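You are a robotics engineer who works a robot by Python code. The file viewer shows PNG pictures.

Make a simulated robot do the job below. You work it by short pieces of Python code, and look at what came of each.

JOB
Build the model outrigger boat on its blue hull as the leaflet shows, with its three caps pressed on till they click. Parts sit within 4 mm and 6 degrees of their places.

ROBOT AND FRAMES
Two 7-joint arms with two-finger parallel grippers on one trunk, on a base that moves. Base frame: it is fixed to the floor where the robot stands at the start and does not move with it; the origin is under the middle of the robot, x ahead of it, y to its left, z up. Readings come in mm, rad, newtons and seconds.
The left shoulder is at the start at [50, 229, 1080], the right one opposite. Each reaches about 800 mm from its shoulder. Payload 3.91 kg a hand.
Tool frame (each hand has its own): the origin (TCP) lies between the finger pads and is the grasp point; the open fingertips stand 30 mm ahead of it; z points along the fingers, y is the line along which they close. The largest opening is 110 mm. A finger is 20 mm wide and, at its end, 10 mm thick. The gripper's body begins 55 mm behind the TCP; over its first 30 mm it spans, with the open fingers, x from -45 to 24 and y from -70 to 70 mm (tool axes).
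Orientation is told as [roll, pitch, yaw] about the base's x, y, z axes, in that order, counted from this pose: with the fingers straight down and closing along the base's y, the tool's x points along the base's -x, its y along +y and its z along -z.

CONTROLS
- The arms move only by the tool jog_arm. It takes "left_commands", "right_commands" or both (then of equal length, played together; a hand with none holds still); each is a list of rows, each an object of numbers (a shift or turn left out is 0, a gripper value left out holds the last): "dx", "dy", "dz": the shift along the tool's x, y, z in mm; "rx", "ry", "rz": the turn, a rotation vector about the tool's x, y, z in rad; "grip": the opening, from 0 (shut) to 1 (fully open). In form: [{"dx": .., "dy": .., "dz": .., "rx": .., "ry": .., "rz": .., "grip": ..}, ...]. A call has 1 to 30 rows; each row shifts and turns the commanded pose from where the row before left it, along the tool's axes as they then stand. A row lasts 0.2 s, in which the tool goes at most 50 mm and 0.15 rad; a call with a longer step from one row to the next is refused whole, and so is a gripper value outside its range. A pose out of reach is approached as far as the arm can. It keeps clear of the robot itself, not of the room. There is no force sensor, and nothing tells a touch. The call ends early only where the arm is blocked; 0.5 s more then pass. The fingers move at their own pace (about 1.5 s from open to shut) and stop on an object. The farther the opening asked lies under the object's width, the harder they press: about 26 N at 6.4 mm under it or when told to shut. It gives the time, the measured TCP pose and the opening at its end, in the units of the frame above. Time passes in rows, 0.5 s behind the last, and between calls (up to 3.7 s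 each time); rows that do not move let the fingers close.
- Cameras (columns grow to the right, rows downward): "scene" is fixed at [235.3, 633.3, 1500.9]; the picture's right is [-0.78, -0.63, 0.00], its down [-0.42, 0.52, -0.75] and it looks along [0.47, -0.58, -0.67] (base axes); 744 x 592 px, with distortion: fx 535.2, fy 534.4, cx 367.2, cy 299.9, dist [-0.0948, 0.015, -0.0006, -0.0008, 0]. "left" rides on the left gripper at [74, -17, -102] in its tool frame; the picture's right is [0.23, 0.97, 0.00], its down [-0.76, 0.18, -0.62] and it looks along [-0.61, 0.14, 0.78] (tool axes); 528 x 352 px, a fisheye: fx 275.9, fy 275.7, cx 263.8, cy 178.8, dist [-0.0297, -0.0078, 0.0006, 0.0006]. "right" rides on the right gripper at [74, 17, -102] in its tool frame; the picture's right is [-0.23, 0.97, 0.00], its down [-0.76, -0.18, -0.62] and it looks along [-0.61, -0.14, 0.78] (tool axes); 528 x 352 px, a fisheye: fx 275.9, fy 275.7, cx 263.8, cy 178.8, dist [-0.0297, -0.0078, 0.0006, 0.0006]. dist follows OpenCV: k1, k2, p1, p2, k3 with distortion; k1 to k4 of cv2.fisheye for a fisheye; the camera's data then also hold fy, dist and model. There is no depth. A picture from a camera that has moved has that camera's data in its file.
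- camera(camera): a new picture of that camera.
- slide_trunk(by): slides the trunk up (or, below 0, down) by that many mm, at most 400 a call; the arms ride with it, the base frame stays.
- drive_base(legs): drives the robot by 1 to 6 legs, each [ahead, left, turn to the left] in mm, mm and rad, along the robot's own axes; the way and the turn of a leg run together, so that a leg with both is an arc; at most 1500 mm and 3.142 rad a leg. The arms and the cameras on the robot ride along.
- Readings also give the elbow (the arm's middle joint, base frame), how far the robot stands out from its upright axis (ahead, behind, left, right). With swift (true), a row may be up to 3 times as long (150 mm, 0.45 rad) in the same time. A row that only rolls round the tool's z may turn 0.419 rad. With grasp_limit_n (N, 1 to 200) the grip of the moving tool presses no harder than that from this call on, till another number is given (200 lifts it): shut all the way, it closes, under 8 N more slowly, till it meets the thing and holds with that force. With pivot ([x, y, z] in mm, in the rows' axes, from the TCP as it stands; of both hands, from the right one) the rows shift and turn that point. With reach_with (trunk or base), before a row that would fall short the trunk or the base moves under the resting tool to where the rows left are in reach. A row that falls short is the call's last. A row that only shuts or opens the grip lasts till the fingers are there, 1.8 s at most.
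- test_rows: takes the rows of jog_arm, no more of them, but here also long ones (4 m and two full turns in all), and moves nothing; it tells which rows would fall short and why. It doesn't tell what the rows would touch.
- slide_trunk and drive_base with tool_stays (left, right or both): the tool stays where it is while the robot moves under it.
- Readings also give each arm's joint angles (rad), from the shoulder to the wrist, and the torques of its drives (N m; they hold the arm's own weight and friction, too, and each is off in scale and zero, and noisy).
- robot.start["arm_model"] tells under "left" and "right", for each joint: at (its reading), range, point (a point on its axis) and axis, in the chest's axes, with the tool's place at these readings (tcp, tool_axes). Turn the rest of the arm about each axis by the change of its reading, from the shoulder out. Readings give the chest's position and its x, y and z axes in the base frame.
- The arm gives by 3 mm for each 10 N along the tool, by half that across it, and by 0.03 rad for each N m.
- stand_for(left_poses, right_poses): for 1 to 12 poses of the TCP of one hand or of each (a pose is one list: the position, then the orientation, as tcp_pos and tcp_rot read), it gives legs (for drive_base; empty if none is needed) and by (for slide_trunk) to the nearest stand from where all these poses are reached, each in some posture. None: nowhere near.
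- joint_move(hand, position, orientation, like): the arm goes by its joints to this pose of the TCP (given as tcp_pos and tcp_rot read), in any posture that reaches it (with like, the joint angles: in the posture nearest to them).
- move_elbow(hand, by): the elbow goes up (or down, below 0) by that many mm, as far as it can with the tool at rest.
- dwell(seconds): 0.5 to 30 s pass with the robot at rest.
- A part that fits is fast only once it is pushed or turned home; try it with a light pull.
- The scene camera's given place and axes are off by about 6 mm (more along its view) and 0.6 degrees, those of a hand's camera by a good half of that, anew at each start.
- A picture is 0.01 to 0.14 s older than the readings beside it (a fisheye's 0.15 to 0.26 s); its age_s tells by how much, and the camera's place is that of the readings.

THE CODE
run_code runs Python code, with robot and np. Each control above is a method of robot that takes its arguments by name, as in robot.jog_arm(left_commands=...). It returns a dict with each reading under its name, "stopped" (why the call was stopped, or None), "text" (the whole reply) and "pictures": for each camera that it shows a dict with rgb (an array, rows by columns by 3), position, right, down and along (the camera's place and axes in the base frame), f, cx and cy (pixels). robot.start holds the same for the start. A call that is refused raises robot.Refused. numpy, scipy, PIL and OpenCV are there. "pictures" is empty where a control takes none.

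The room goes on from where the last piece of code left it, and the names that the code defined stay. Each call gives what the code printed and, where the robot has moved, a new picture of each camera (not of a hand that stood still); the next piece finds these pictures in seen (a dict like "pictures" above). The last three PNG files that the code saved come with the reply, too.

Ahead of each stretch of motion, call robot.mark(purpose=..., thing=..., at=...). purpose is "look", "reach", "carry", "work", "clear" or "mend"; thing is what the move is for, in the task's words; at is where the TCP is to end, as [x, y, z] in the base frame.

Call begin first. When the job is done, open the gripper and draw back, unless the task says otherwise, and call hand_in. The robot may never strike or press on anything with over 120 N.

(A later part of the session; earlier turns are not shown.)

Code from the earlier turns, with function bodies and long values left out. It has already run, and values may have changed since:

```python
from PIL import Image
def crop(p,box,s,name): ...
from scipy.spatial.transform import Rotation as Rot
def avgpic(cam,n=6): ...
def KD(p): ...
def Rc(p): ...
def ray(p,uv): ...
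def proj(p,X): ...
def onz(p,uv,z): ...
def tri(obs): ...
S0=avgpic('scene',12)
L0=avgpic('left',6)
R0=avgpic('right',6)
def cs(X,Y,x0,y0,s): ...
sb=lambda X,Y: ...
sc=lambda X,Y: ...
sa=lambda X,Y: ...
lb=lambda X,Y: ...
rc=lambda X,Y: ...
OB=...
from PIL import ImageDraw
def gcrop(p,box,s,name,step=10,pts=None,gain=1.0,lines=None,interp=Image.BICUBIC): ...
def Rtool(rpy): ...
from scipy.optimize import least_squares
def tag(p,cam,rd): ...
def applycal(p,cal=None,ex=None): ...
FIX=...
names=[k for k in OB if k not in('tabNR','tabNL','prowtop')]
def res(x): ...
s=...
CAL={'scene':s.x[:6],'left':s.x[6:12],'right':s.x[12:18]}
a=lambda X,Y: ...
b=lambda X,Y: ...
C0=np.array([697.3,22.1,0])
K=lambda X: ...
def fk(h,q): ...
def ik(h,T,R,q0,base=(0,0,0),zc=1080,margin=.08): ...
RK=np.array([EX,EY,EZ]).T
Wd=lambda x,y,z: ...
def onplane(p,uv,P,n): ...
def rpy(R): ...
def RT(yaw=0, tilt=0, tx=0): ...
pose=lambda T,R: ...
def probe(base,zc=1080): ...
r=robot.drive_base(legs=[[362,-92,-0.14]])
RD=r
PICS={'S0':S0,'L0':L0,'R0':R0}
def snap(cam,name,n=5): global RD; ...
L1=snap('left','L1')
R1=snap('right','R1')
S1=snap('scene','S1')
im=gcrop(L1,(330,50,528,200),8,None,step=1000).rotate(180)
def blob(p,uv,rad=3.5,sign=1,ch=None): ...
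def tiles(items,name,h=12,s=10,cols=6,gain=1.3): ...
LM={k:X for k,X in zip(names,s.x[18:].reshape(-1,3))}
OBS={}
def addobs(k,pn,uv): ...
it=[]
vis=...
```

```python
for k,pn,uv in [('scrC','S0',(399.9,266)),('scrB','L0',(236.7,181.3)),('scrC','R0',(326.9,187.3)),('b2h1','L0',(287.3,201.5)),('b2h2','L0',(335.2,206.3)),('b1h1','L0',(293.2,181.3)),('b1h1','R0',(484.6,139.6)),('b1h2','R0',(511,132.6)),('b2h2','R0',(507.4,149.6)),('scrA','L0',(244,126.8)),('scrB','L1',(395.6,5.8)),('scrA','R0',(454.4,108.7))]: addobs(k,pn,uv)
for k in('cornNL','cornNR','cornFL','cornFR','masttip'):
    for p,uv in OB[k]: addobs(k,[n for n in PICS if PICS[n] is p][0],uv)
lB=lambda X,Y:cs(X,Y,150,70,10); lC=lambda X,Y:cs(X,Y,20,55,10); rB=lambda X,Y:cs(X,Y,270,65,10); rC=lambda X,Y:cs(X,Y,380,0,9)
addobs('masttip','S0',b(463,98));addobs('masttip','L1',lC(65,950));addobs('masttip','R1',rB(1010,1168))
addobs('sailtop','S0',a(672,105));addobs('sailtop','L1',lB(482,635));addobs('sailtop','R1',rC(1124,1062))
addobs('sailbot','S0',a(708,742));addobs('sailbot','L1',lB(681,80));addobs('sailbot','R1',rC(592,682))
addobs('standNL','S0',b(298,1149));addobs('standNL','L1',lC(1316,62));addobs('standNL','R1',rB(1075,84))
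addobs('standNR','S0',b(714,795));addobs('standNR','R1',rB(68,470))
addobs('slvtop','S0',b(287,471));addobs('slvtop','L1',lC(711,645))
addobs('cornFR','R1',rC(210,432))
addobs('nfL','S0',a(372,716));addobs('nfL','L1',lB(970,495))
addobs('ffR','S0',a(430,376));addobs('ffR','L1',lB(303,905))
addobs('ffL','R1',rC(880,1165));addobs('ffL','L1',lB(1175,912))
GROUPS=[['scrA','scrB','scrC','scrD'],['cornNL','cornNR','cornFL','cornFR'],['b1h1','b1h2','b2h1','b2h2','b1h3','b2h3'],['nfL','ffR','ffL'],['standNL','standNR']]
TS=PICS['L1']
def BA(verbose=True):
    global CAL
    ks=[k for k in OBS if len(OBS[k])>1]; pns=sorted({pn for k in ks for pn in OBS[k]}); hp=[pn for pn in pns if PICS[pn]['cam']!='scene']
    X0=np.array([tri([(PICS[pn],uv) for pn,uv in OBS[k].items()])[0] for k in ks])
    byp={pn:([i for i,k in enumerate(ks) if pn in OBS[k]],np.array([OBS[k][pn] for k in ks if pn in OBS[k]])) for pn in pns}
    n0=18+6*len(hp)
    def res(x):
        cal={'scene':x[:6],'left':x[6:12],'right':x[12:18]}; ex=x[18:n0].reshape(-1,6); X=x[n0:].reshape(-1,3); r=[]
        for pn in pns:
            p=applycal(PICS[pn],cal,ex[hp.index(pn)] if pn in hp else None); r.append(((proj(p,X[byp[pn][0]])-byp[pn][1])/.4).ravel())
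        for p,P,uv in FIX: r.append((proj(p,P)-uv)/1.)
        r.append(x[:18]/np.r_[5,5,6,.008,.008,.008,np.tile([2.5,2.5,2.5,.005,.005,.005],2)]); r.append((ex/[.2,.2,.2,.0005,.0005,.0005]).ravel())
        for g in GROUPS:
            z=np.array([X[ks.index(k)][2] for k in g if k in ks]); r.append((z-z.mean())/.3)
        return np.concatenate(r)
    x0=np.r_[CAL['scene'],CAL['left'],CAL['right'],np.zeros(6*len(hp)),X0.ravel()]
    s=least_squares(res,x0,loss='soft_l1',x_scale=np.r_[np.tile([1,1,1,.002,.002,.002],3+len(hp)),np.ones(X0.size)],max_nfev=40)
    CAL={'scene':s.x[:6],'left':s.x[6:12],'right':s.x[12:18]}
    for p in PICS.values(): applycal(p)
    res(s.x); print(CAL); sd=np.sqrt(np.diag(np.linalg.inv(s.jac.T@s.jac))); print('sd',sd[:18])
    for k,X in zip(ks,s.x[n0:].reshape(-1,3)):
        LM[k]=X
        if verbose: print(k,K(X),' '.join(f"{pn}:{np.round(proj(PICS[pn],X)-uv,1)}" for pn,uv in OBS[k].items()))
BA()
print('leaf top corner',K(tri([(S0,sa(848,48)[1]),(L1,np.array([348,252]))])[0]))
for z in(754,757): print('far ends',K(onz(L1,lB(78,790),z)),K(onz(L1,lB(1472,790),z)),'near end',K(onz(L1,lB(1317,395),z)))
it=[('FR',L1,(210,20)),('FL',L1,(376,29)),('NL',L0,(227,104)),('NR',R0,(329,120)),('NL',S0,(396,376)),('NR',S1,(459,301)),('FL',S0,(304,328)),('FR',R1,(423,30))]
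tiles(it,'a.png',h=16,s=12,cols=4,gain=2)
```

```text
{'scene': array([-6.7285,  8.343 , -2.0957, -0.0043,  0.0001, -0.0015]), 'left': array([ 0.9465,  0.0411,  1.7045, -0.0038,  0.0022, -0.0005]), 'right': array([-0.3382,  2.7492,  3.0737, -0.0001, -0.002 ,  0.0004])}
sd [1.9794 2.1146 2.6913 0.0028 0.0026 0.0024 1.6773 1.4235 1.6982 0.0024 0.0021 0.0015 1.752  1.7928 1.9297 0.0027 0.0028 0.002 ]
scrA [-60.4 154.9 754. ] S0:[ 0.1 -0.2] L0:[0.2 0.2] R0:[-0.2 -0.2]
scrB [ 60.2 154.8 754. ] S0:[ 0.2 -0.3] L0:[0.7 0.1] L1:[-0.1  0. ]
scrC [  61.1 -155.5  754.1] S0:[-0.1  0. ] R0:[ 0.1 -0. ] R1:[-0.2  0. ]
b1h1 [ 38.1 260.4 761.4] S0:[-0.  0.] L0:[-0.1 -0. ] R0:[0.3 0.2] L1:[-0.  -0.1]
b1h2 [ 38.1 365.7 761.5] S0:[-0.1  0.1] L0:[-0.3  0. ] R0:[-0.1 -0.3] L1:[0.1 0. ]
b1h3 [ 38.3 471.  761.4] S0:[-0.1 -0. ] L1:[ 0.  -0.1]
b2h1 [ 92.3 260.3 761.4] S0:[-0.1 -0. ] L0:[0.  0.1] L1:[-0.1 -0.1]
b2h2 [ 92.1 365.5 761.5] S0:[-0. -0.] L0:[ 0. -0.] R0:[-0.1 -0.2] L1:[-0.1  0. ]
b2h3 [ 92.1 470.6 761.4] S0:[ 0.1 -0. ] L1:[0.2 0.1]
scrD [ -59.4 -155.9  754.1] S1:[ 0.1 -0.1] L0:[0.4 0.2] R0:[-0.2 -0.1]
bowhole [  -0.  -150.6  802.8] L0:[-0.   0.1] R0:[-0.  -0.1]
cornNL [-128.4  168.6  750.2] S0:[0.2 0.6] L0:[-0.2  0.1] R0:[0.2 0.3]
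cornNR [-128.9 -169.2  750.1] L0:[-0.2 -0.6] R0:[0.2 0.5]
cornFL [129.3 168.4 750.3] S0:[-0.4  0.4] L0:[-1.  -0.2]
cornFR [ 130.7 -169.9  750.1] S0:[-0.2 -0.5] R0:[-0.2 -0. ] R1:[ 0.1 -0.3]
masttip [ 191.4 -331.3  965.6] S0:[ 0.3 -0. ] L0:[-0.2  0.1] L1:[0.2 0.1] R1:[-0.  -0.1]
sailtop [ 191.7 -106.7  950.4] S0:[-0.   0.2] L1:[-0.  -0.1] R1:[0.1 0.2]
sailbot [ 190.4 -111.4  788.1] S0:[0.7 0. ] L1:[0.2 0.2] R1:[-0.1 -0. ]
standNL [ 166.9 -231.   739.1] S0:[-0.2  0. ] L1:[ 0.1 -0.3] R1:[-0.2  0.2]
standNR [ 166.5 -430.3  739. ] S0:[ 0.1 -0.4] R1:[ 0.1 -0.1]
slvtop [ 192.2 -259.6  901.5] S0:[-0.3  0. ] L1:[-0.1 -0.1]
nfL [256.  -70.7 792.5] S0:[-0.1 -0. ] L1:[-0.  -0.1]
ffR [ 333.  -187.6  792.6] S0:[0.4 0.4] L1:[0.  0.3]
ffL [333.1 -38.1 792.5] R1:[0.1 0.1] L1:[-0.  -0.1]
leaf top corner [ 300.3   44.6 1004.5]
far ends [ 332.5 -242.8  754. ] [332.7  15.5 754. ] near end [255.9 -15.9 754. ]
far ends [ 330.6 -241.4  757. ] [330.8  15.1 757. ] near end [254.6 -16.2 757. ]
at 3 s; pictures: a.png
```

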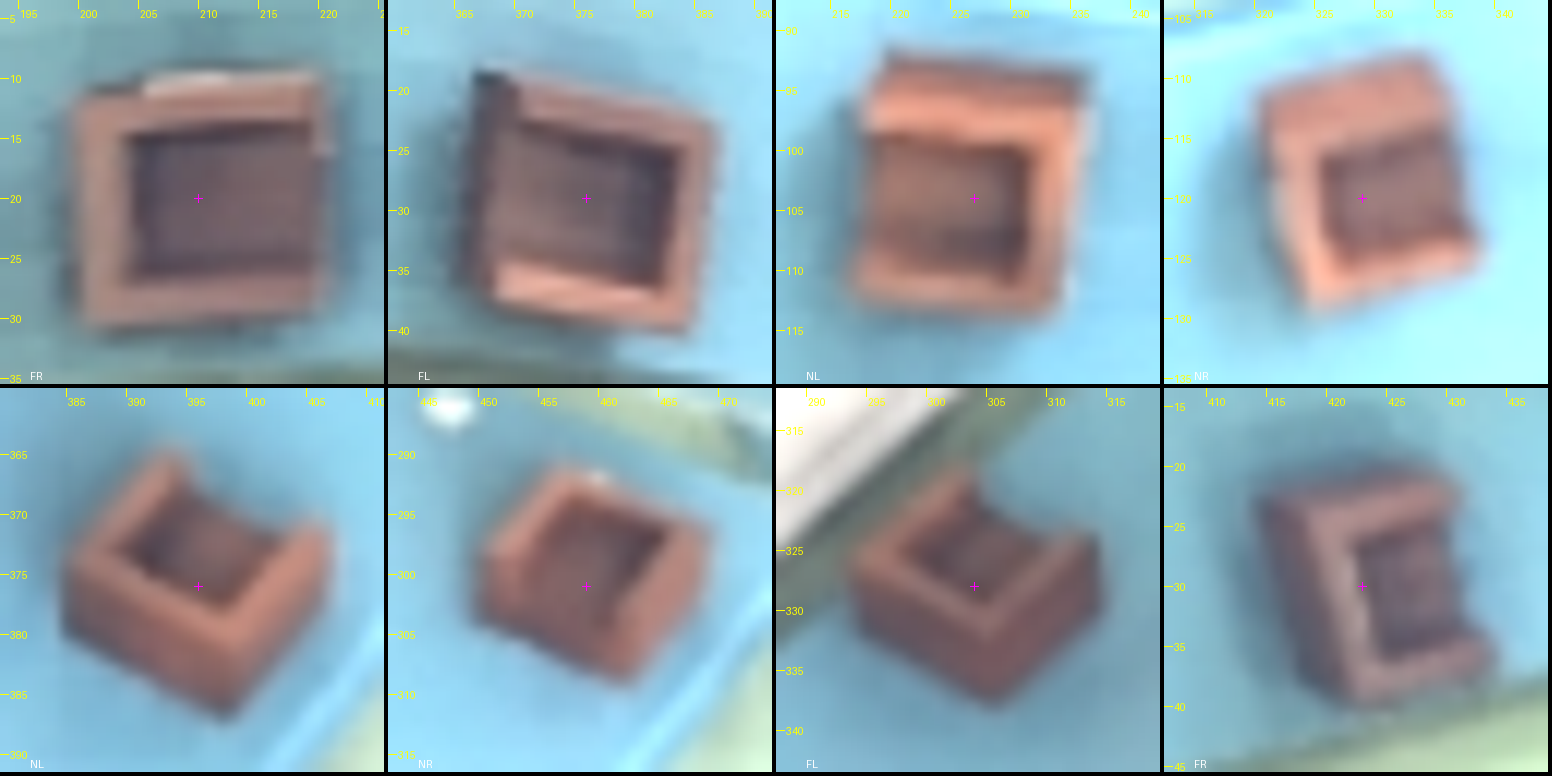

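```python
def tp(i,X,Y,h=16,s=12,cols=4):
    W=2*h*s+4; lab,p,uv=it[i]; u,v=np.round(np.array(uv).reshape(-1,2)[0]); return (p,np.array([u-h+(X-(i%cols)*W)/s-.5,v-h+(Y-(i//cols)*W)/s-.5]))
for nm,o in [('FR out near',[tp(0,77,98),tp(7,1302,500)]),('FR out far',[tp(0,84,325),tp(7,1345,702)]),('FR in near',[tp(0,128,133),tp(7,1350,543)]),('FR in far',[tp(0,130,283),tp(7,1378,665)]),('FR open far',[tp(0,322,315),tp(7,1498,668)]),
 ('FL out near',[tp(1,717,125),tp(6,985,632)]),('FL out far',[tp(1,688,335),tp(6,848,562)]),('FL in near',[tp(1,682,155),tp(6,985,603)]),('FL in far',[tp(1,662,287),tp(6,890,555)]),('FL open near',[tp(1,520,88),tp(6,1098,540)])]:
    X,e=tri(o); print(nm,K(X),e,[K(onz(p,uv,767)) for p,uv in o])
for nm,o in [('NL in near',tp(2,1032,145)),('NL in far',tp(2,1022,283)),('NL in near',tp(4,222,607)),('NL in far',tp(4,112,552)),('NR in near',tp(3,1318,158)),('NR in far',tp(3,1342,272)),('NR in near',tp(5,670,530)),('NR in far',tp(5,575,495))]:
    print(nm,K(onz(o[0],o[1],767)))
# float width/height
for z in(750,753,756): print(z,'far edge of near float',K(onz(L1,lB(1200,437),z)),'far float',K(onz(L1,lB(800,828),z)))
print('near bottom edges',K(onz(L1,lB(1200,322),741)),K(onz(L1,lB(800,718),741)))
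print('S near float edges',[K(onz(S0,a(500,745),z)) for z in(750,753,756)],K(onz(S0,a(520,825),741)))
```

```text
FR out near [  90.1 -135.8  769.5] [array([ 0.2, -0.8]), array([0.1, 0.7])] [array([  91.5, -136.7,  767. ]), array([  89.6, -134.2,  767. ])]
FR out far [ 120.5 -136.7  768.5] [array([ 0. , -0.1]), array([0. , 0.1])] [array([ 120.9, -137.1,  767. ]), array([ 121. , -135.9,  767. ])]
FR in near [  96.4 -130.   770.8] [array([-0. ,  0.1]), array([-0. , -0.1])] [array([  96.5, -130.7,  767. ]), array([  97.7, -127.9,  767. ])]
FR in far [ 115.5 -130.5  770.6] [array([-0.,  0.]), array([-0., -0.])] [array([ 115.9, -131.2,  767. ]), array([ 116.8, -128.5,  767. ])]
FR open far [ 121.4 -107.9  768.6] [array([-0. ,  0.1]), array([-0. , -0.1])] [array([ 121.4, -108.1,  767. ]), array([ 122.2, -107. ,  767. ])]
FL out near [ 91.7 135.6 770.3] [array([0.1, 0.1]), array([0.1, 0. ])] [array([ 91.7, 137. , 767. ]), array([ 94.2, 133.3, 767. ])]
FL out far [120.6 135.6 769.6] [array([-0., -0.]), array([-0., -0.])] [array([120.9, 136.7, 767. ]), array([122.4, 133.7, 767. ])]
FL in near [ 96.2 130.9 770.5] [array([-0.1, -0.2]), array([-0.1, -0. ])] [array([ 96.7, 132.6, 767. ]), array([ 98.4, 128.3, 767. ])]
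FL in far [115.1 130.9 770.3] [array([0.1, 0.3]), array([0.2, 0.1])] [array([115. , 132.1, 767. ]), array([117.9, 128.6, 767. ])]
FL open near [ 91.5 108.4 769.1] [array([-0.1, -0.2]), array([-0.2, -0. ])] [array([ 91.9, 109.5, 767. ]), array([ 92.5, 106.7, 767. ])]
NL in near [-113.8  129.8  767. ]
NL in far [-93.5 130.4 767. ]
NL in near [-112.3  127.6  767. ]
NL in far [-93.3 127.9 767. ]
NR in near [-112.3 -130.   767. ]
NR in far [ -92.6 -130.2  767. ]
NR in near [-112.2 -134.5  767. ]
NR in far [ -94.5 -133.3  767. ]
750 far edge of near float [265.9 -34.8 750. ] far float [ 344.9 -105.7  750. ]
753 far edge of near float [264.5 -34.9 753. ] far float [ 343.  -105.3  753. ]
756 far edge of near float [263.1 -35.  756. ] far float [ 341.  -104.9  756. ]
near bottom edges [248.6 -35.  741. ] [ 326.9 -105.6  741. ]
S near float edges [array([ 263.7, -122.8,  750. ]), array([ 261. , -119.7,  753. ]), array([ 258.3, -116.5,  756. ])] [ 248.2 -110.   741. ]
at 3 s; pictures: none, as the robot has not moved
```

```python
from scipy.spatial.transform import Slerp
from scipy.interpolate import CubicSpline, PchipInterpolator
SAMP={'left':[L0,L1],'right':[R0,R1]}
def mount(h):
    ps=SAMP[h]; M=Rot.from_matrix([p['R'].T@p['R0'] for p in ps]).mean().as_matrix()
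    c=np.mean([(p['R0']@M.T).T@(p['pos0']-p['T']) for p in ps],0); return c,M
def toolpose(p):
    c,M=mount(p['cam']); R=p['R0']@M.T; return p['pos0']-R@c,R
CUR={'left':toolpose(L1),'right':toolpose(R1)}; GRIP={'left':1.,'right':1.}
def mkpath(h,wps,v=42,w=.135,ease=True,nmin=1,start=None):
    # wps: list of (pos,R); smooth path through them; returns list of poses
    T0,R0_=start or CUR[h]; Ps=np.array([T0]+[x[0] for x in wps]); Rs=Rot.from_matrix([R0_]+[x[1] for x in wps])
    seg=[max(np.linalg.norm(Ps[i+1]-Ps[i])/v,(Rs[i].inv()*Rs[i+1]).magnitude()/w,1e-3) for i in range(len(wps))]
    t=np.r_[0,np.cumsum(seg)]; f=PchipInterpolator(t,(Ps-C0)@RK) if len(wps)>1 else (lambda u:((Ps[0]+np.outer(u/t[-1],Ps[1]-Ps[0]))-C0)@RK); sl=Slerp(t,Rs)
    u=np.linspace(0,t[-1],600); P=f(u)@RK.T+C0; Q=sl(u)
    c=np.r_[0,np.cumsum(np.maximum(np.linalg.norm(np.diff(P,axis=0),axis=1)/v,(Q[:-1].inv()*Q[1:]).magnitude()/w)+1e-9)]
    n=max(int(np.ceil(c[-1]+(1 if ease and c[-1]>1.5 else 0))),nmin); st=np.ones(n)
    if ease and n>2: st[0]=.6; st[-1]=.4
    uu=np.clip(np.interp(np.cumsum(st)/st.sum()*c[-1],c,u),0,t[-1])
    return list(zip(f(uu)@RK.T+C0,sl(uu).as_matrix()))
def torows(h,poses,grip=None,gfrom=0,start=None):
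    T,R=start or CUR[h]; rows=[]
    for i,(T2,R2) in enumerate(poses):
        d=R.T@(T2-T); r=Rot.from_matrix(R.T@R2).as_rotvec()
        row=dict(zip(('dx','dy','dz','rx','ry','rz'),[round(float(x),5) for x in np.r_[d,r]]))
        if grip is not None and i>=gfrom: row['grip']=float(grip)
        rows.append(row); T,R=T2,R2
    return rows
def ang(R): 
    return Rot.from_matrix(RK.T@R@np.diag([-1.,1,-1])).as_euler('zyx',degrees=True)*[1,-1,1]   # yaw, tilt, tx as in RT
NP=[1]
def run(h,rows,**kw):
    global RD
    for i in range(0,len(rows),30):
        RD=robot.jog_arm(**{h+'_commands':rows[i:i+30]},**kw)
        if RD['stopped']: print('STOPPED',RD['stopped']); break
    return after(h)
def after(h):
    NP[0]+=1; nm=h[0].upper()+str(NP[0]); 
    rs=[robot.camera(camera=h) for i in range(5)]
    p=dict(rs[-1]['pictures'][h]); p['rgb']=np.clip(np.mean([q['pictures'][h]['rgb'].astype(float) for q in rs[1:]],0)+.5,0,255).astype(np.uint8)
    tag(p,h,RD); applycal(p); PICS[nm]=p; p['name']=nm; SAMP[h].append(p); CUR[h]=toolpose(p); p['tau']=np.array(RD[h+'_joint torques']); p['q']=np.array(RD[h+'_joint angles'])
    print(nm,'t',RD['t'],'tcp',K(CUR[h][0]),'read',K(p['T']),'ang',ang(CUR[h][1]).round(2),'w',p['w'],'\n  q',p['q'],'tau',p['tau'],'elbow',K(np.array(RD[h+'_elbow'])),'chest',RD['chest position'])
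    return p
def mark(purpose,thing,T): robot.mark(purpose=purpose,thing=thing,at=[round(float(x),1) for x in T])
Rg=RT(90,10); tip=Wd(332.8-.3,-53,744.5); Tg=tip-30*Rg[:,2]; print(K(Tg),ang(Rg))
Tpre=Tg-55*Rg[:,2]
path=mkpath('left',[(Wd(255,-50,1030),RT(55,6)),(Wd(305,-53,935),Rg),(Tpre,Rg)])
for T,R in path: print(K(T),ang(R).round())
rows=torows('left',path+[(Tg,Rg)],.26)
print(robot.test_rows(left_commands=rows)['text'])
print(K(onz(R1,(222,111),0)),[K(onz(R1,(221.5,122.7),z)) for z in(90,100)],[K(onz(R1,(254,107.5),z)) for z in(90,100)])
```

```text
[327.3 -53.  774. ] [90. 10. -0.]
[ 153.7  -48.  1067.5] [-8.  0. -0.]
[ 166.8  -48.1 1066.2] [-0.  1. -1.]
[ 179.7  -48.2 1063.9] [ 7.  2. -1.]
[ 192.3  -48.4 1060.6] [15.  2. -1.]
[ 204.8  -48.6 1056.4] [23.  3. -1.]
[ 217.   -48.9 1051.3] [30.  4. -1.]
[ 229.   -49.2 1045.4] [38.  5. -1.]
[ 240.8  -49.6 1038.9] [46.  5. -0.]
[ 252.5  -49.9 1031.7] [53.  6. -0.]
[ 264.3  -50.4 1021.8] [61.  7. -0.]
[ 276.6  -51.2 1005.2] [69.  8. -0.]
[288.4 -52.1 983.4] [76.  8. -0.]
[298.6 -52.8 957.7] [84.  9. -0.]
[306.6 -53.  927.4] [90. 10. -0.]
[312.8 -53.  886.3] [90. 10. -0.]
[316.7 -53.  844.8] [90. 10. -0.]
[317.7 -53.  828.2] [90. 10. -0.]
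every row is in reach
[ 369.1 -774.9    0. ] [array([ 388.8, -775. ,   90. ]), array([ 385. , -771.3,  100. ])] [array([ 387.4, -609.8,   90. ]), array([ 383.6, -607.5,  100. ])]
at 3 s; pictures: scene
```

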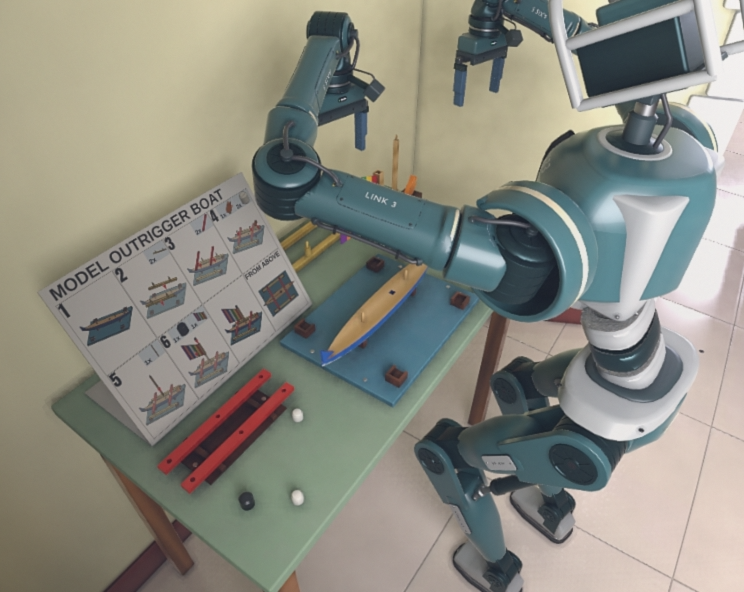

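```python
mark('reach','far float',Tg)
p=run('left',torows('left',path,.27)); L2=p
print(K(Tpre))
def floatlines(T,R,w=16,h=14):
    # T: float's bottom centre, R columns: across, along, up
    L=[]
    for x in(-w/2,w/2): L.append([T+R@[x,y,h-2] for y in np.linspace(-129,129,30)])
    for y in(-75,75): L.append([T+R@[0,y,z] for z in(h,54.5)])
    return L
gcrop(p,(0,0,528,352),3,'a.png',step=20,lines=[proj(p,l) for l in floatlines(Wd(332.8,-113,739),RK)+floatlines(Wd(255.8,-145.5,739),RK)])
```

```text
L2 t 6.6 tcp [317.6 -51.6 828.1] read [319.  -52.5 828.3] ang [90.1  10.1   0.04] w 29.4 
  q [ 1.525  0.367 -1.733  0.88  -1.611  1.276 -0.815] tau [14.38  0.21  5.45 -0.45 -0.23 -0.02  0.18] elbow [  51.7  126.6 1064.6] chest [349.4, -116.1, 1079.7]
[317.7 -53.  828.2]
at 7 s; pictures: scene, left, a.png
```

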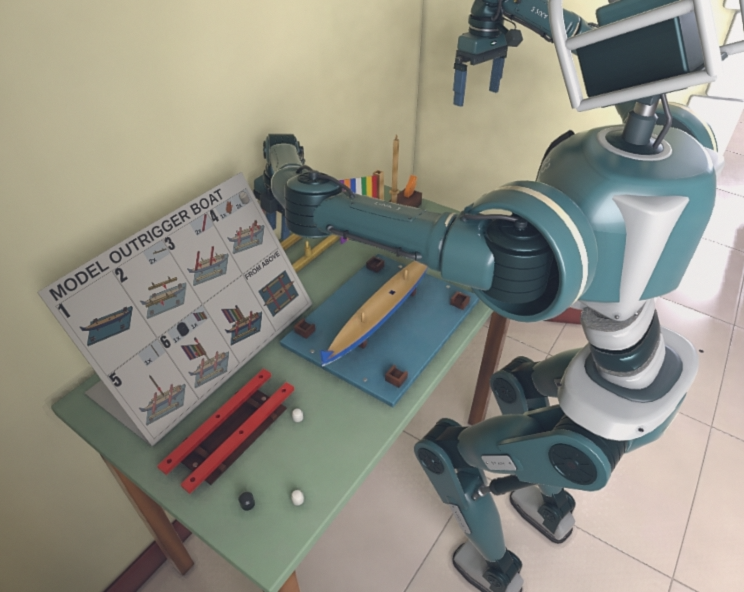

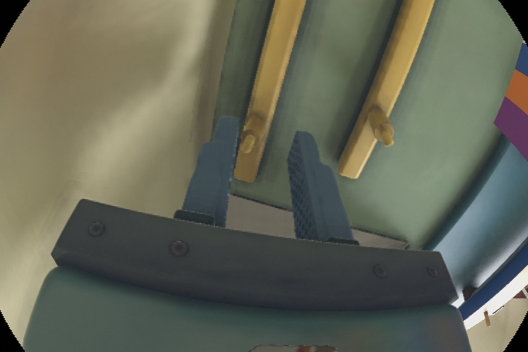

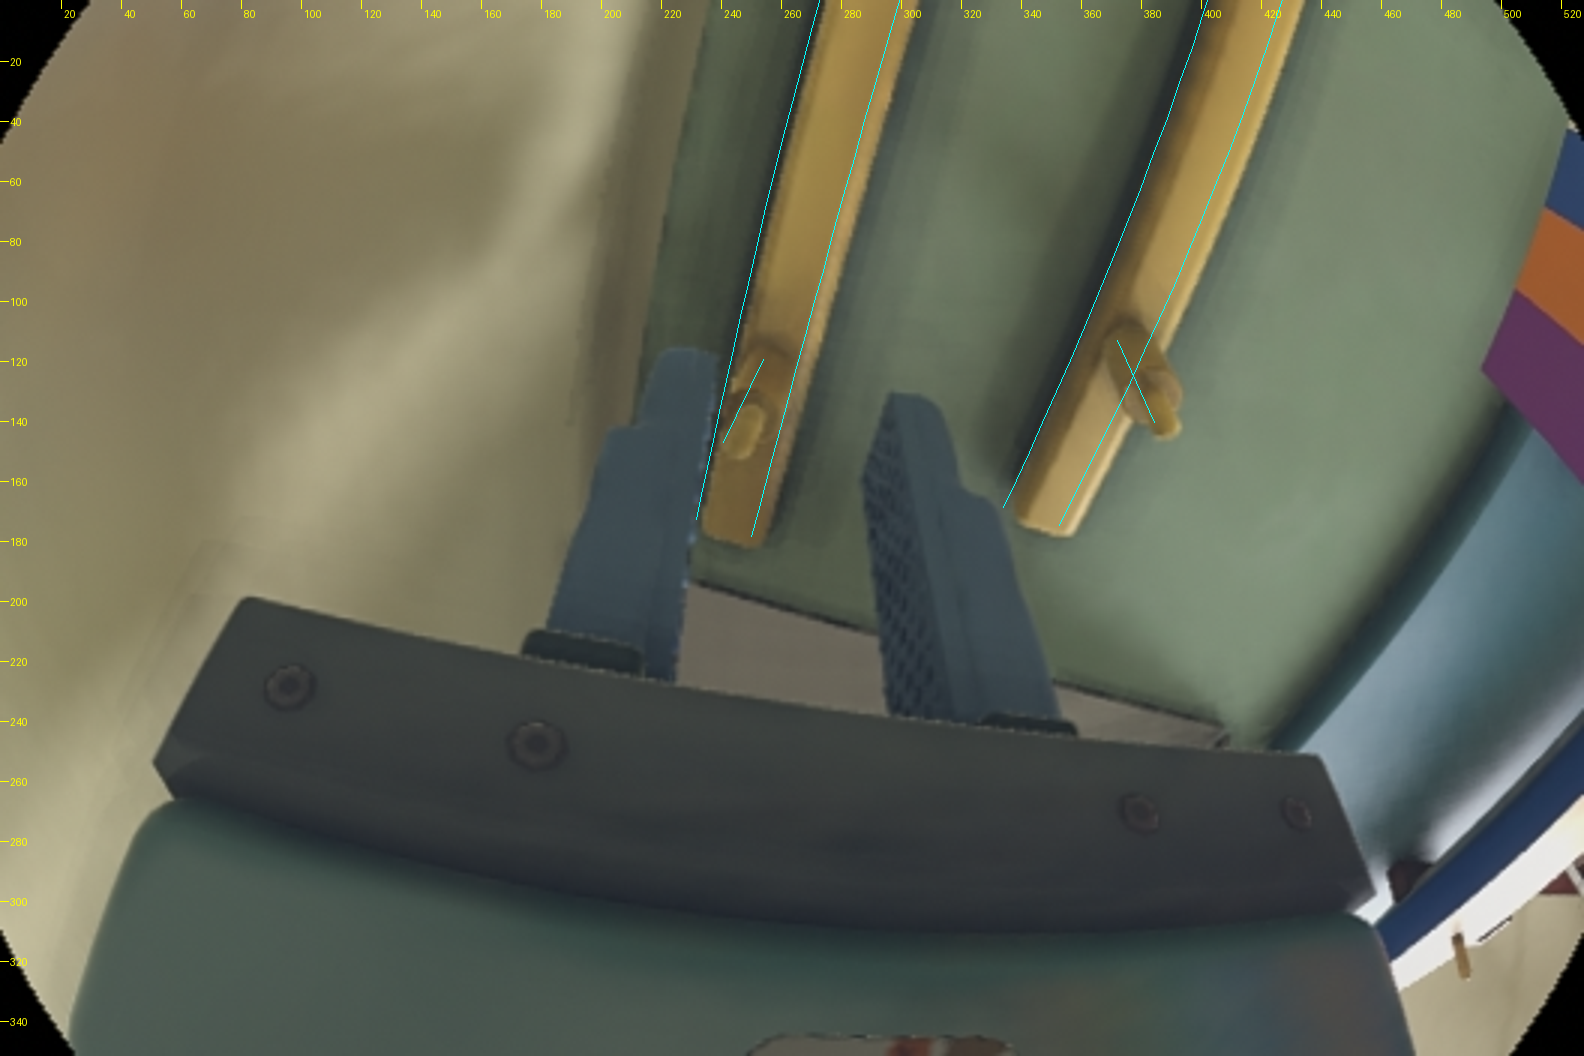

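```python
def fingerlines(p,w=None):
    T,R=toolpose(p); w=w or p['w']; L=[]
    for sg in(-1,1):
        y=sg*w/2
        L.append([T+R@v for v in([10,y,-40],[10,y,-10],[10,y,30],[-10,y,30],[-10,y,-10],[-10,y,-40])]); L.append([T+R@v for v in([10,y,30],[10,y+sg*10,30],[10,y+sg*10,10])])
    return [proj(p,l) for l in L]
gcrop(L2,(200,100,400,220),8,'a.png',gain=2,lines=fingerlines(L2))
gcrop(L0,(100,90,420,230),5,'b.png',gain=1.5,lines=fingerlines(L0))
gcrop(R0,(110,90,430,230),5,'c.png',gain=1.5,lines=fingerlines(R0))
```

```text
at 7 s; pictures: a.png, b.png, c.png
```

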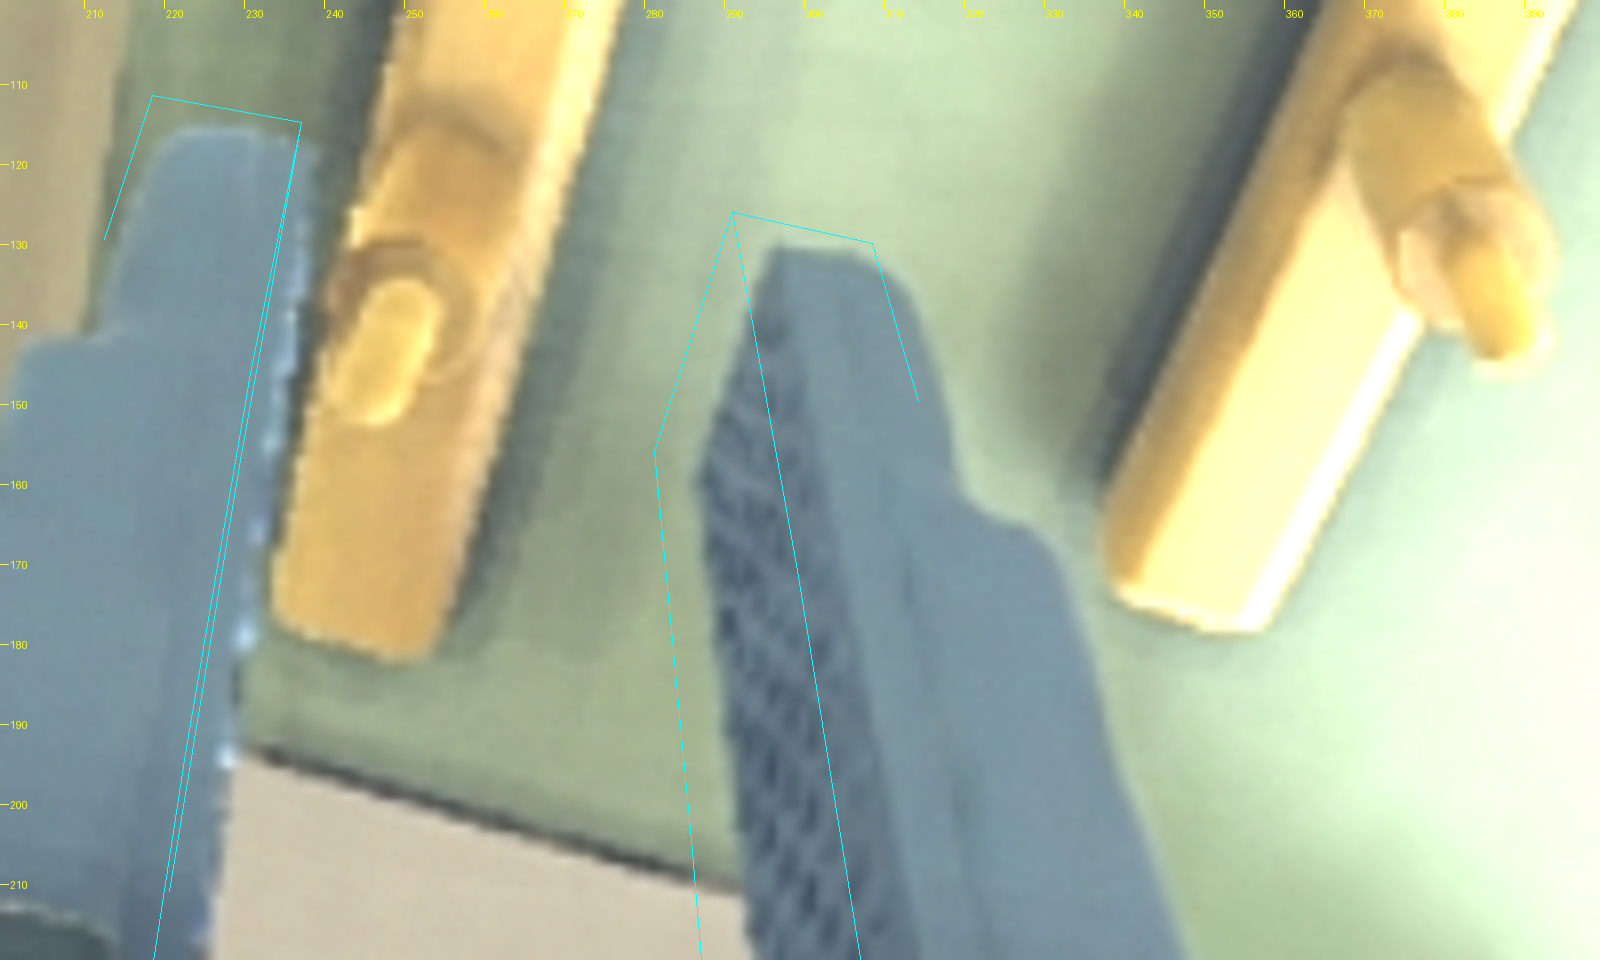

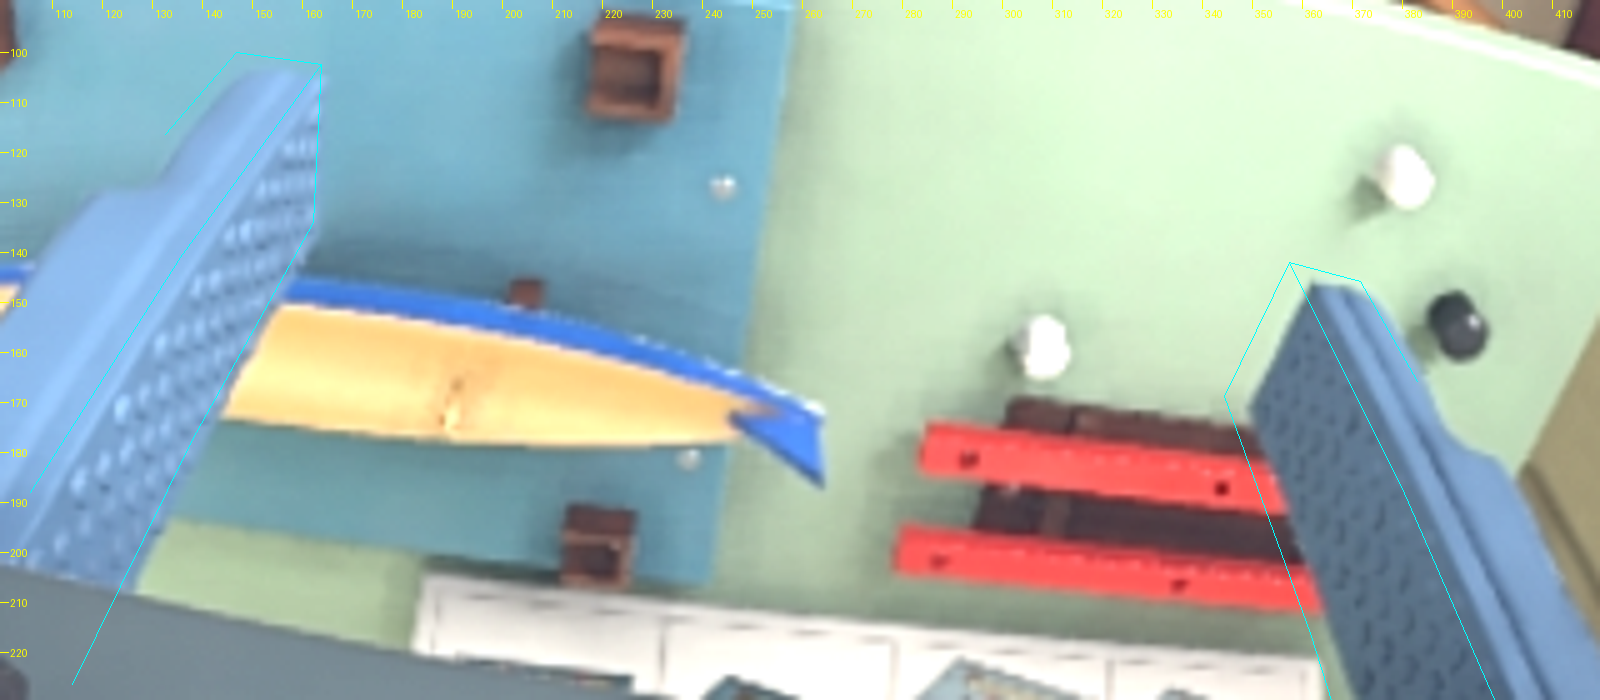

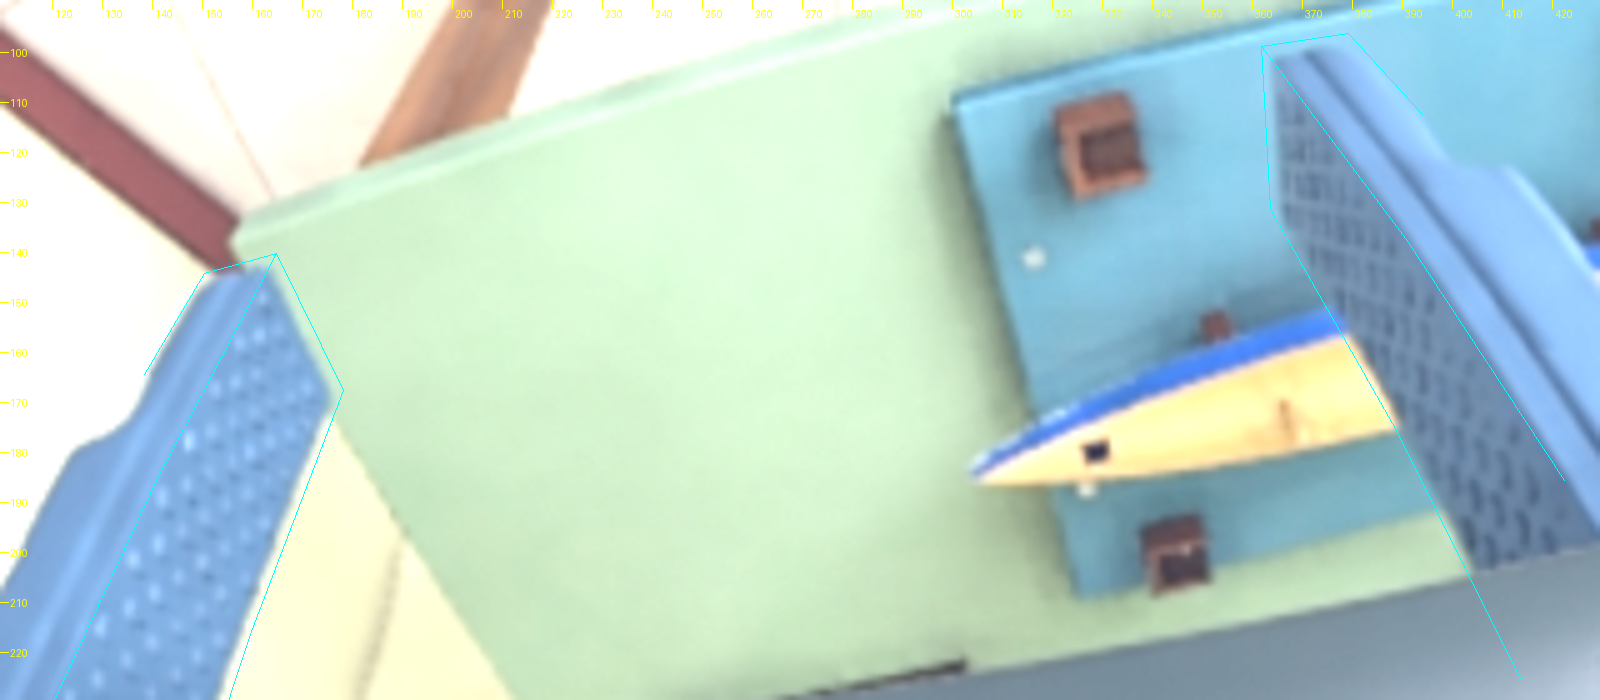

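```python
FING=[('L0',1,-1,(164.7,105.1)),('L0',-1,-1,(163.1,136.9)),('L0',1,1,(361.9,146.5)),('L0',-1,1,(349.5,171.5)),('L2',1,-1,(239,118)),('L2',1,1,(296.75,130.5)),('L2',-1,1,(286.5,159.5)),
('R0',1,-1,(162.9,143.1)),('R0',-1,-1,(175.9,169.1)),('R0',1,1,(364.1,101.5)),('R0',-1,1,(366.1,133.9))]
l2=lambda X,Y:cs(X,Y,200,100,8)
addobs('ffL','L2',l2(362,395)); addobs('nfL','L2',l2(1512,338))
addobs('ffEnd','L2',l2(348,642)); addobs('ffEnd','L1',lB(1470,795))
addobs('nfEnd','L2',l2(1195,618)); addobs('nfEnd','L1',lB(1314,398))
addobs('sailbot','L2',cs(1482,369,0,0,3)); GROUPS.append(['ffEnd','nfEnd'])
FP=np.array([9.5,29.5,.5]); EXS={}
from scipy.sparse import lil_matrix
def BA(verbose=True,only=None):
    global CAL,FP
    ks=[k for k in OBS if len(OBS[k])>1]; pns=sorted({pn for k in ks for pn in OBS[k]}); hp=[pn for pn in pns if PICS[pn]['cam']!='scene']
    X0=np.array([tri([(PICS[pn],uv) for pn,uv in OBS[k].items()])[0] for k in ks])
    byp={pn:([i for i,k in enumerate(ks) if pn in OBS[k]],np.array([OBS[k][pn] for k in ks if pn in OBS[k]])) for pn in pns}
    n0=21+6*len(hp); TP={f[0]:toolpose(PICS[f[0]]) for f in FING}
    def res(x):
        cal={'scene':x[:6],'left':x[6:12],'right':x[12:18]}; fp=x[18:21]; ex=x[21:n0].reshape(-1,6); X=x[n0:].reshape(-1,3); r=[]
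        for pn,sx,sy,uv in FING:
            p=applycal(PICS[pn],cal); T,R=TP[pn]; r.append((proj(p,T+R@[sx*fp[0],sy*(p['w']/2+fp[2]),fp[1]])-uv)/.7)
        for pn in pns:
            p=applycal(PICS[pn],cal,ex[hp.index(pn)] if pn in hp else None); r.append(((proj(p,X[byp[pn][0]])-byp[pn][1])/.45).ravel())
        for p,P,uv in FIX: r.append((proj(p,P)-uv)/1.)
        r.append(x[:18]/np.r_[5,5,6,.008,.008,.008,np.tile([2.5,2.5,2.5,.005,.005,.005],2)]); r.append((ex/[.25,.25,.25,.0007,.0007,.0007]).ravel()); r.append((fp-[9.7,29.7,.3])/.5)
        for g in GROUPS:
            z=np.array([X[ks.index(k)][2] for k in g if k in ks])
            if len(z)>1: r.append((z-z.mean())/.3)
        return np.concatenate(r)
    x0=np.r_[CAL['scene'],CAL['left'],CAL['right'],FP,np.zeros(6*len(hp)),X0.ravel()]
    s=least_squares(res,x0,loss='soft_l1',x_scale=np.r_[np.tile([1,1,1,.002,.002,.002],3),1,1,1,np.tile([1,1,1,.002,.002,.002],len(hp)),np.ones(X0.size)],max_nfev=40)
    CAL={'scene':s.x[:6],'left':s.x[6:12],'right':s.x[12:18]}; FP=s.x[18:21]
    for p in PICS.values(): applycal(p)
    rr=res(s.x); print(CAL,FP); sd=np.sqrt(np.diag(np.linalg.inv(s.jac.T@s.jac))); print('sd',sd[:18]); print('fing',(rr[:2*len(FING)]*.7).round(1))
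    for k,X in zip(ks,s.x[n0:].reshape(-1,3)):
        LM[k]=X
        if verbose and (only is None or k in only): print(k,K(X),' '.join(f"{pn}:{np.round(proj(PICS[pn],X)-uv,1)}" for pn,uv in OBS[k].items()))
BA()
for h in('left','right'):
    p=SAMP[h][0]; T,R=toolpose(p); print(h,mount(h)[0],R.T@(p['position']-T))
```

```text
{'scene': array([-6.0419,  8.5651,  0.4313, -0.004 ,  0.0005, -0.0023]), 'left': array([-1.3465, -2.0039,  2.0484, -0.0059,  0.0046, -0.0006]), 'right': array([-0.2603,  1.2545,  3.532 , -0.0019, -0.0024, -0.    ])} [ 9.7617 29.5735  0.962 ]
sd [1.9881 1.7842 1.6524 0.002  0.0019 0.0018 0.3458 0.4738 0.8936 0.002  0.0017 0.0014 0.3733 0.534  0.8889 0.0021 0.0016 0.0015]
fing [-0.1  0.5 -0.  -0.3  0.1 -0.4 -0.4  0.6 -0.2  0.3 -0.3 -0.3  0.  -0.3  0.   0.2  0.3  0.9  0.1 -0.3 -0.3 -0.8]
scrA [-61.1 153.6 753.9] S0:[ 0.2 -0.1] L0:[0.3 0.3] R0:[-0.2 -0.1]
scrB [ 59.5 153.3 753.9] S0:[ 0.3 -0.5] L0:[0.6 0.1] L1:[0. 0.]
scrC [  60.5 -156.   753.9] S0:[-0.1  0.1] R0:[ 0. -0.] R1:[-0.1 -0. ]
b1h1 [ 37.2 259.  761.3] S0:[ 0. -0.] L0:[-0.1 -0. ] R0:[0.2 0.2] L1:[ 0.1 -0.1]
b1h2 [ 37.1 364.2 761.4] S0:[-0.1  0.1] L0:[-0.3 -0. ] R0:[-0.1 -0.2] L1:[0.2 0.1]
b1h3 [ 37.1 469.2 761.3] S0:[-0. -0.] L1:[-0.  -0.1]
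b2h1 [ 91.3 259.  761.3] S0:[-0.1 -0. ] L0:[0. 0.] L1:[-0.  -0.1]
b2h2 [ 91.  364.  761.4] S0:[-0.1 -0. ] L0:[ 0.  -0.1] R0:[-0.1 -0.1] L1:[-0.1  0.1]
b2h3 [ 90.9 469.  761.3] S0:[0.1 0. ] L1:[0.1 0.1]
scrD [ -60.  -156.3  754. ] S1:[0.1 0. ] L0:[0.3 0.2] R0:[-0.2 -0.1]
bowhole [  -0.9 -150.8  802.6] L0:[-0.   0.2] R0:[-0.  -0.2]
cornNL [-128.9  167.2  750.1] S0:[0.3 0.5] L0:[-0.2  0.1] R0:[0.1 0.4]
cornNR [-129.3 -169.4  750.1] L0:[-0.2 -0.6] R0:[0.2 0.5]
cornFL [128.3 167.4 750.2] S0:[-0.5  0.4] L0:[-1.  -0.3]
cornFR [ 130.  -170.4  750.1] S0:[-0.3 -0.5] R0:[-0.3 -0. ] R1:[ 0.2 -0.3]
masttip [ 190.4 -331.2  965. ] S0:[0.3 0.1] L0:[-0.2  0.3] L1:[0.1 0.2] R1:[-0.1 -0.2]
sailtop [ 190.4 -107.6  950. ] S0:[0.3 0. ] L1:[ 0.1 -0.1] R1:[-0.   0.3]
sailbot [ 189.4 -111.9  788.3] S0:[ 0.7 -0.1] L1:[0.3 0.1] R1:[ 0.1 -0. ] L2:[ 0.  -0.1]
standNL [ 166.2 -231.3  739.1] S0:[-0.3  0. ] L1:[ 0.1 -0.4] R1:[-0.2  0.2]
standNR [ 165.8 -430.2  739. ] S0:[-0.  -0.4] R1:[ 0.  -0.1]
slvtop [ 191.1 -259.6  901.4] S0:[-0.2  0. ] L1:[-0.1 -0.1]
nfL [255.2 -71.4 792.3] S0:[-0.2 -0.1] L1:[0.1 0. ] L2:[ 0.1 -0. ]
ffR [ 331.9 -187.9  792.4] S0:[0.3 0.3] L1:[0.  0.3]
ffL [332.3 -38.3 792.4] R1:[0.3 0.2] L1:[0.3 0.1] L2:[ 0.1 -0.1]
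ffEnd [331.8  14.3 755.9] L2:[ 0.1 -0. ] L1:[0.  0.1]
nfEnd [254.1 -17.9 755.9] L2:[-0.2  0.1] L1:[-0.3 -0.3]
left [  74.5917  -16.8909 -102.5717] [ 74.5241 -18.2881 -99.739 ]
right [ 74.1434  18.2659 -99.6616] [ 71.0729  17.2557 -97.6764]
at 7 s; pictures: none, as the robot has not moved
```

```python
CUR['left']=toolpose(L2)
tip=Wd(332.4,-52,745); Tg=tip-30*Rg[:,2]
mark('reach','far float',Tg)
rows=torows('left',mkpath('left',[(Tg,Rg)],v=25))+[{},{'grip':0.}]
p=run('left',rows); L3=p; print(K(Tg))
gcrop(p,(160,0,400,240),5,'a.png',gain=2)
```

```text
L3 t 8.4 tcp [327.5 -52.  774.8] read [326.4 -52.6 775.1] ang [90.15 10.14 -0.  ] w 18.1 
  q [ 1.426  0.29  -1.737  0.712 -1.618  1.19  -0.892] tau [14.18 -0.34  4.75 -0.18 -0.07 -0.02  0.11] elbow [  50.2  109.3 1031.6] chest [349.3, -116.0, 1079.7]
[327.2 -52.  774.5]
at 8 s; pictures: scene, left, a.png
```

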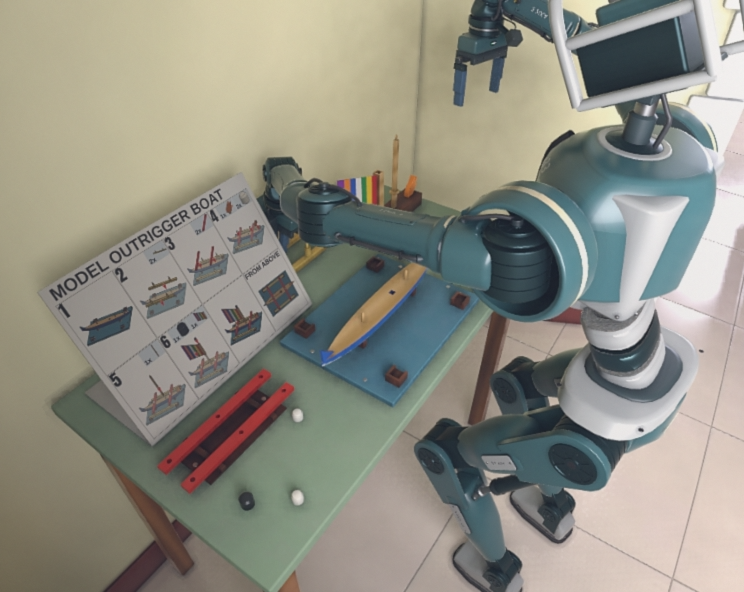

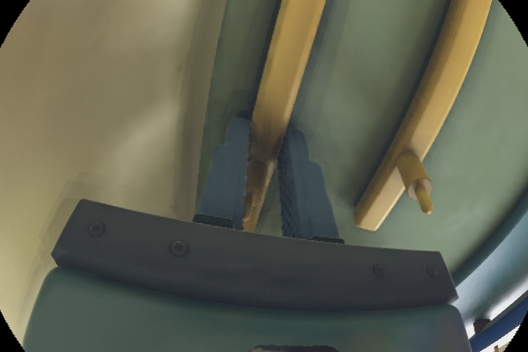

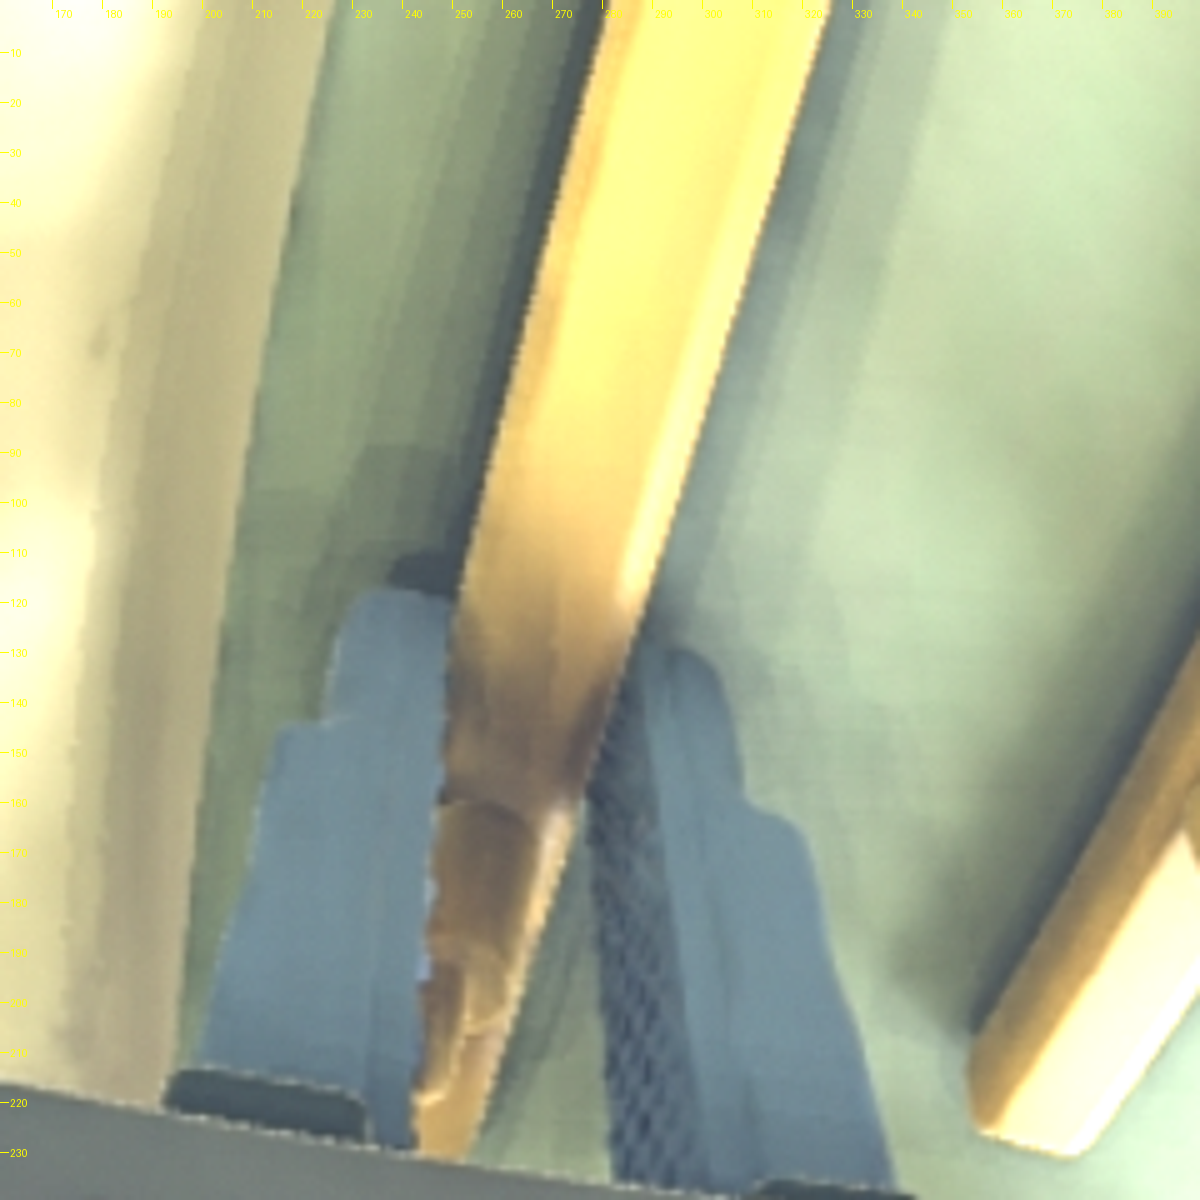

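```python
def circ(C,R,r,n=24): return [C+R@[r*np.cos(t),r*np.sin(t),0] for t in np.linspace(0,2*np.pi,n)]
def floatlines(T,R,w=16,h=16,c=3):
    L=[]
    for x,z in((-w/2,c),(w/2,c),(-w/2,h-c),(w/2,h-c)): L.append([T+R@[x,y,z] for y in np.linspace(-128,128,30)])
    for y in(-128,128): L.append([T+R@[x,y,z] for x,z in((-w/2,h-c),(-w/2+c,h),(w/2-c,h),(w/2,h-c))])
    for y in(-75,75): L+= [circ(T+R@[0,y,h],R,6),circ(T+R@[0,y,40],R,6),circ(T+R@[0,y,54],R,3)]
    return L
gcrop(L3,(220,60,460,240),6,'a.png',gain=1.8,lines=[proj(L3,l) for l in floatlines(Wd(332.1,-113.3,739.5),RK)+floatlines(Wd(255.2,-146.4,739.5),RK)])
T3,R3=CUR['left']; FH=(R3.T@(Wd(332.1,-113.3,739.5)-T3),R3.T@RK)   # float in hand
def toolfor(P,Rp,H): R=Rp@H[1].T; return P-R@H[0],R
KC=np.array([-.3,-1.3])
Tp,Rp=toolfor(Wd(105+KC[0],KC[1],790),RK,FH); print(K(Tp))
path=mkpath('left',[(T3+RK@[-8,0,60],R3),(Wd(285,-52,970),R3),(Wd(200,-45,1020),R3),(Wd(120,20,975),R3),(Tp+[0,0,45],Rp),(Tp,Rp)],v=45)
for T,R in path: print(K(T),K(T+R@FH[0]))
print(robot.test_rows(left_commands=torows('left',path))['text'])
```

```text
[100.1  60.  825.3]
[324.5 -52.  801.4] [ 329.1 -113.3  766.1]
[317.7 -52.  845.4] [ 322.3 -113.3  810.1]
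[310.1 -52.  889.4] [ 314.7 -113.3  854. ]
[300.1 -52.  932.8] [ 304.7 -113.3  897.5]
[282.6 -52.  973.6] [ 287.2 -113.2  938.2]
[ 248.8  -50.1 1002.1] [ 253.4 -111.4  966.8]
[ 208.1  -46.2 1019.2] [ 212.7 -107.4  983.9]
[ 168.3  -29.5 1012.9] [173.  -90.8 977.5]
[138.1  -2.2 995.3] [142.7 -63.4 959.9]
[116.8  25.2 967.9] [121.5 -36.1 932.5]
[106.3  45.6 929.8] [110.9 -15.6 894.5]
[100.7  58.4 887.6] [105.3  -2.8 852.3]
[100.1  60.  843.2] [104.7  -1.3 807.8]
[100.1  60.  825.3] [104.7  -1.3 790. ]
every row is in reach
at 8 s; pictures: scene, a.png
```

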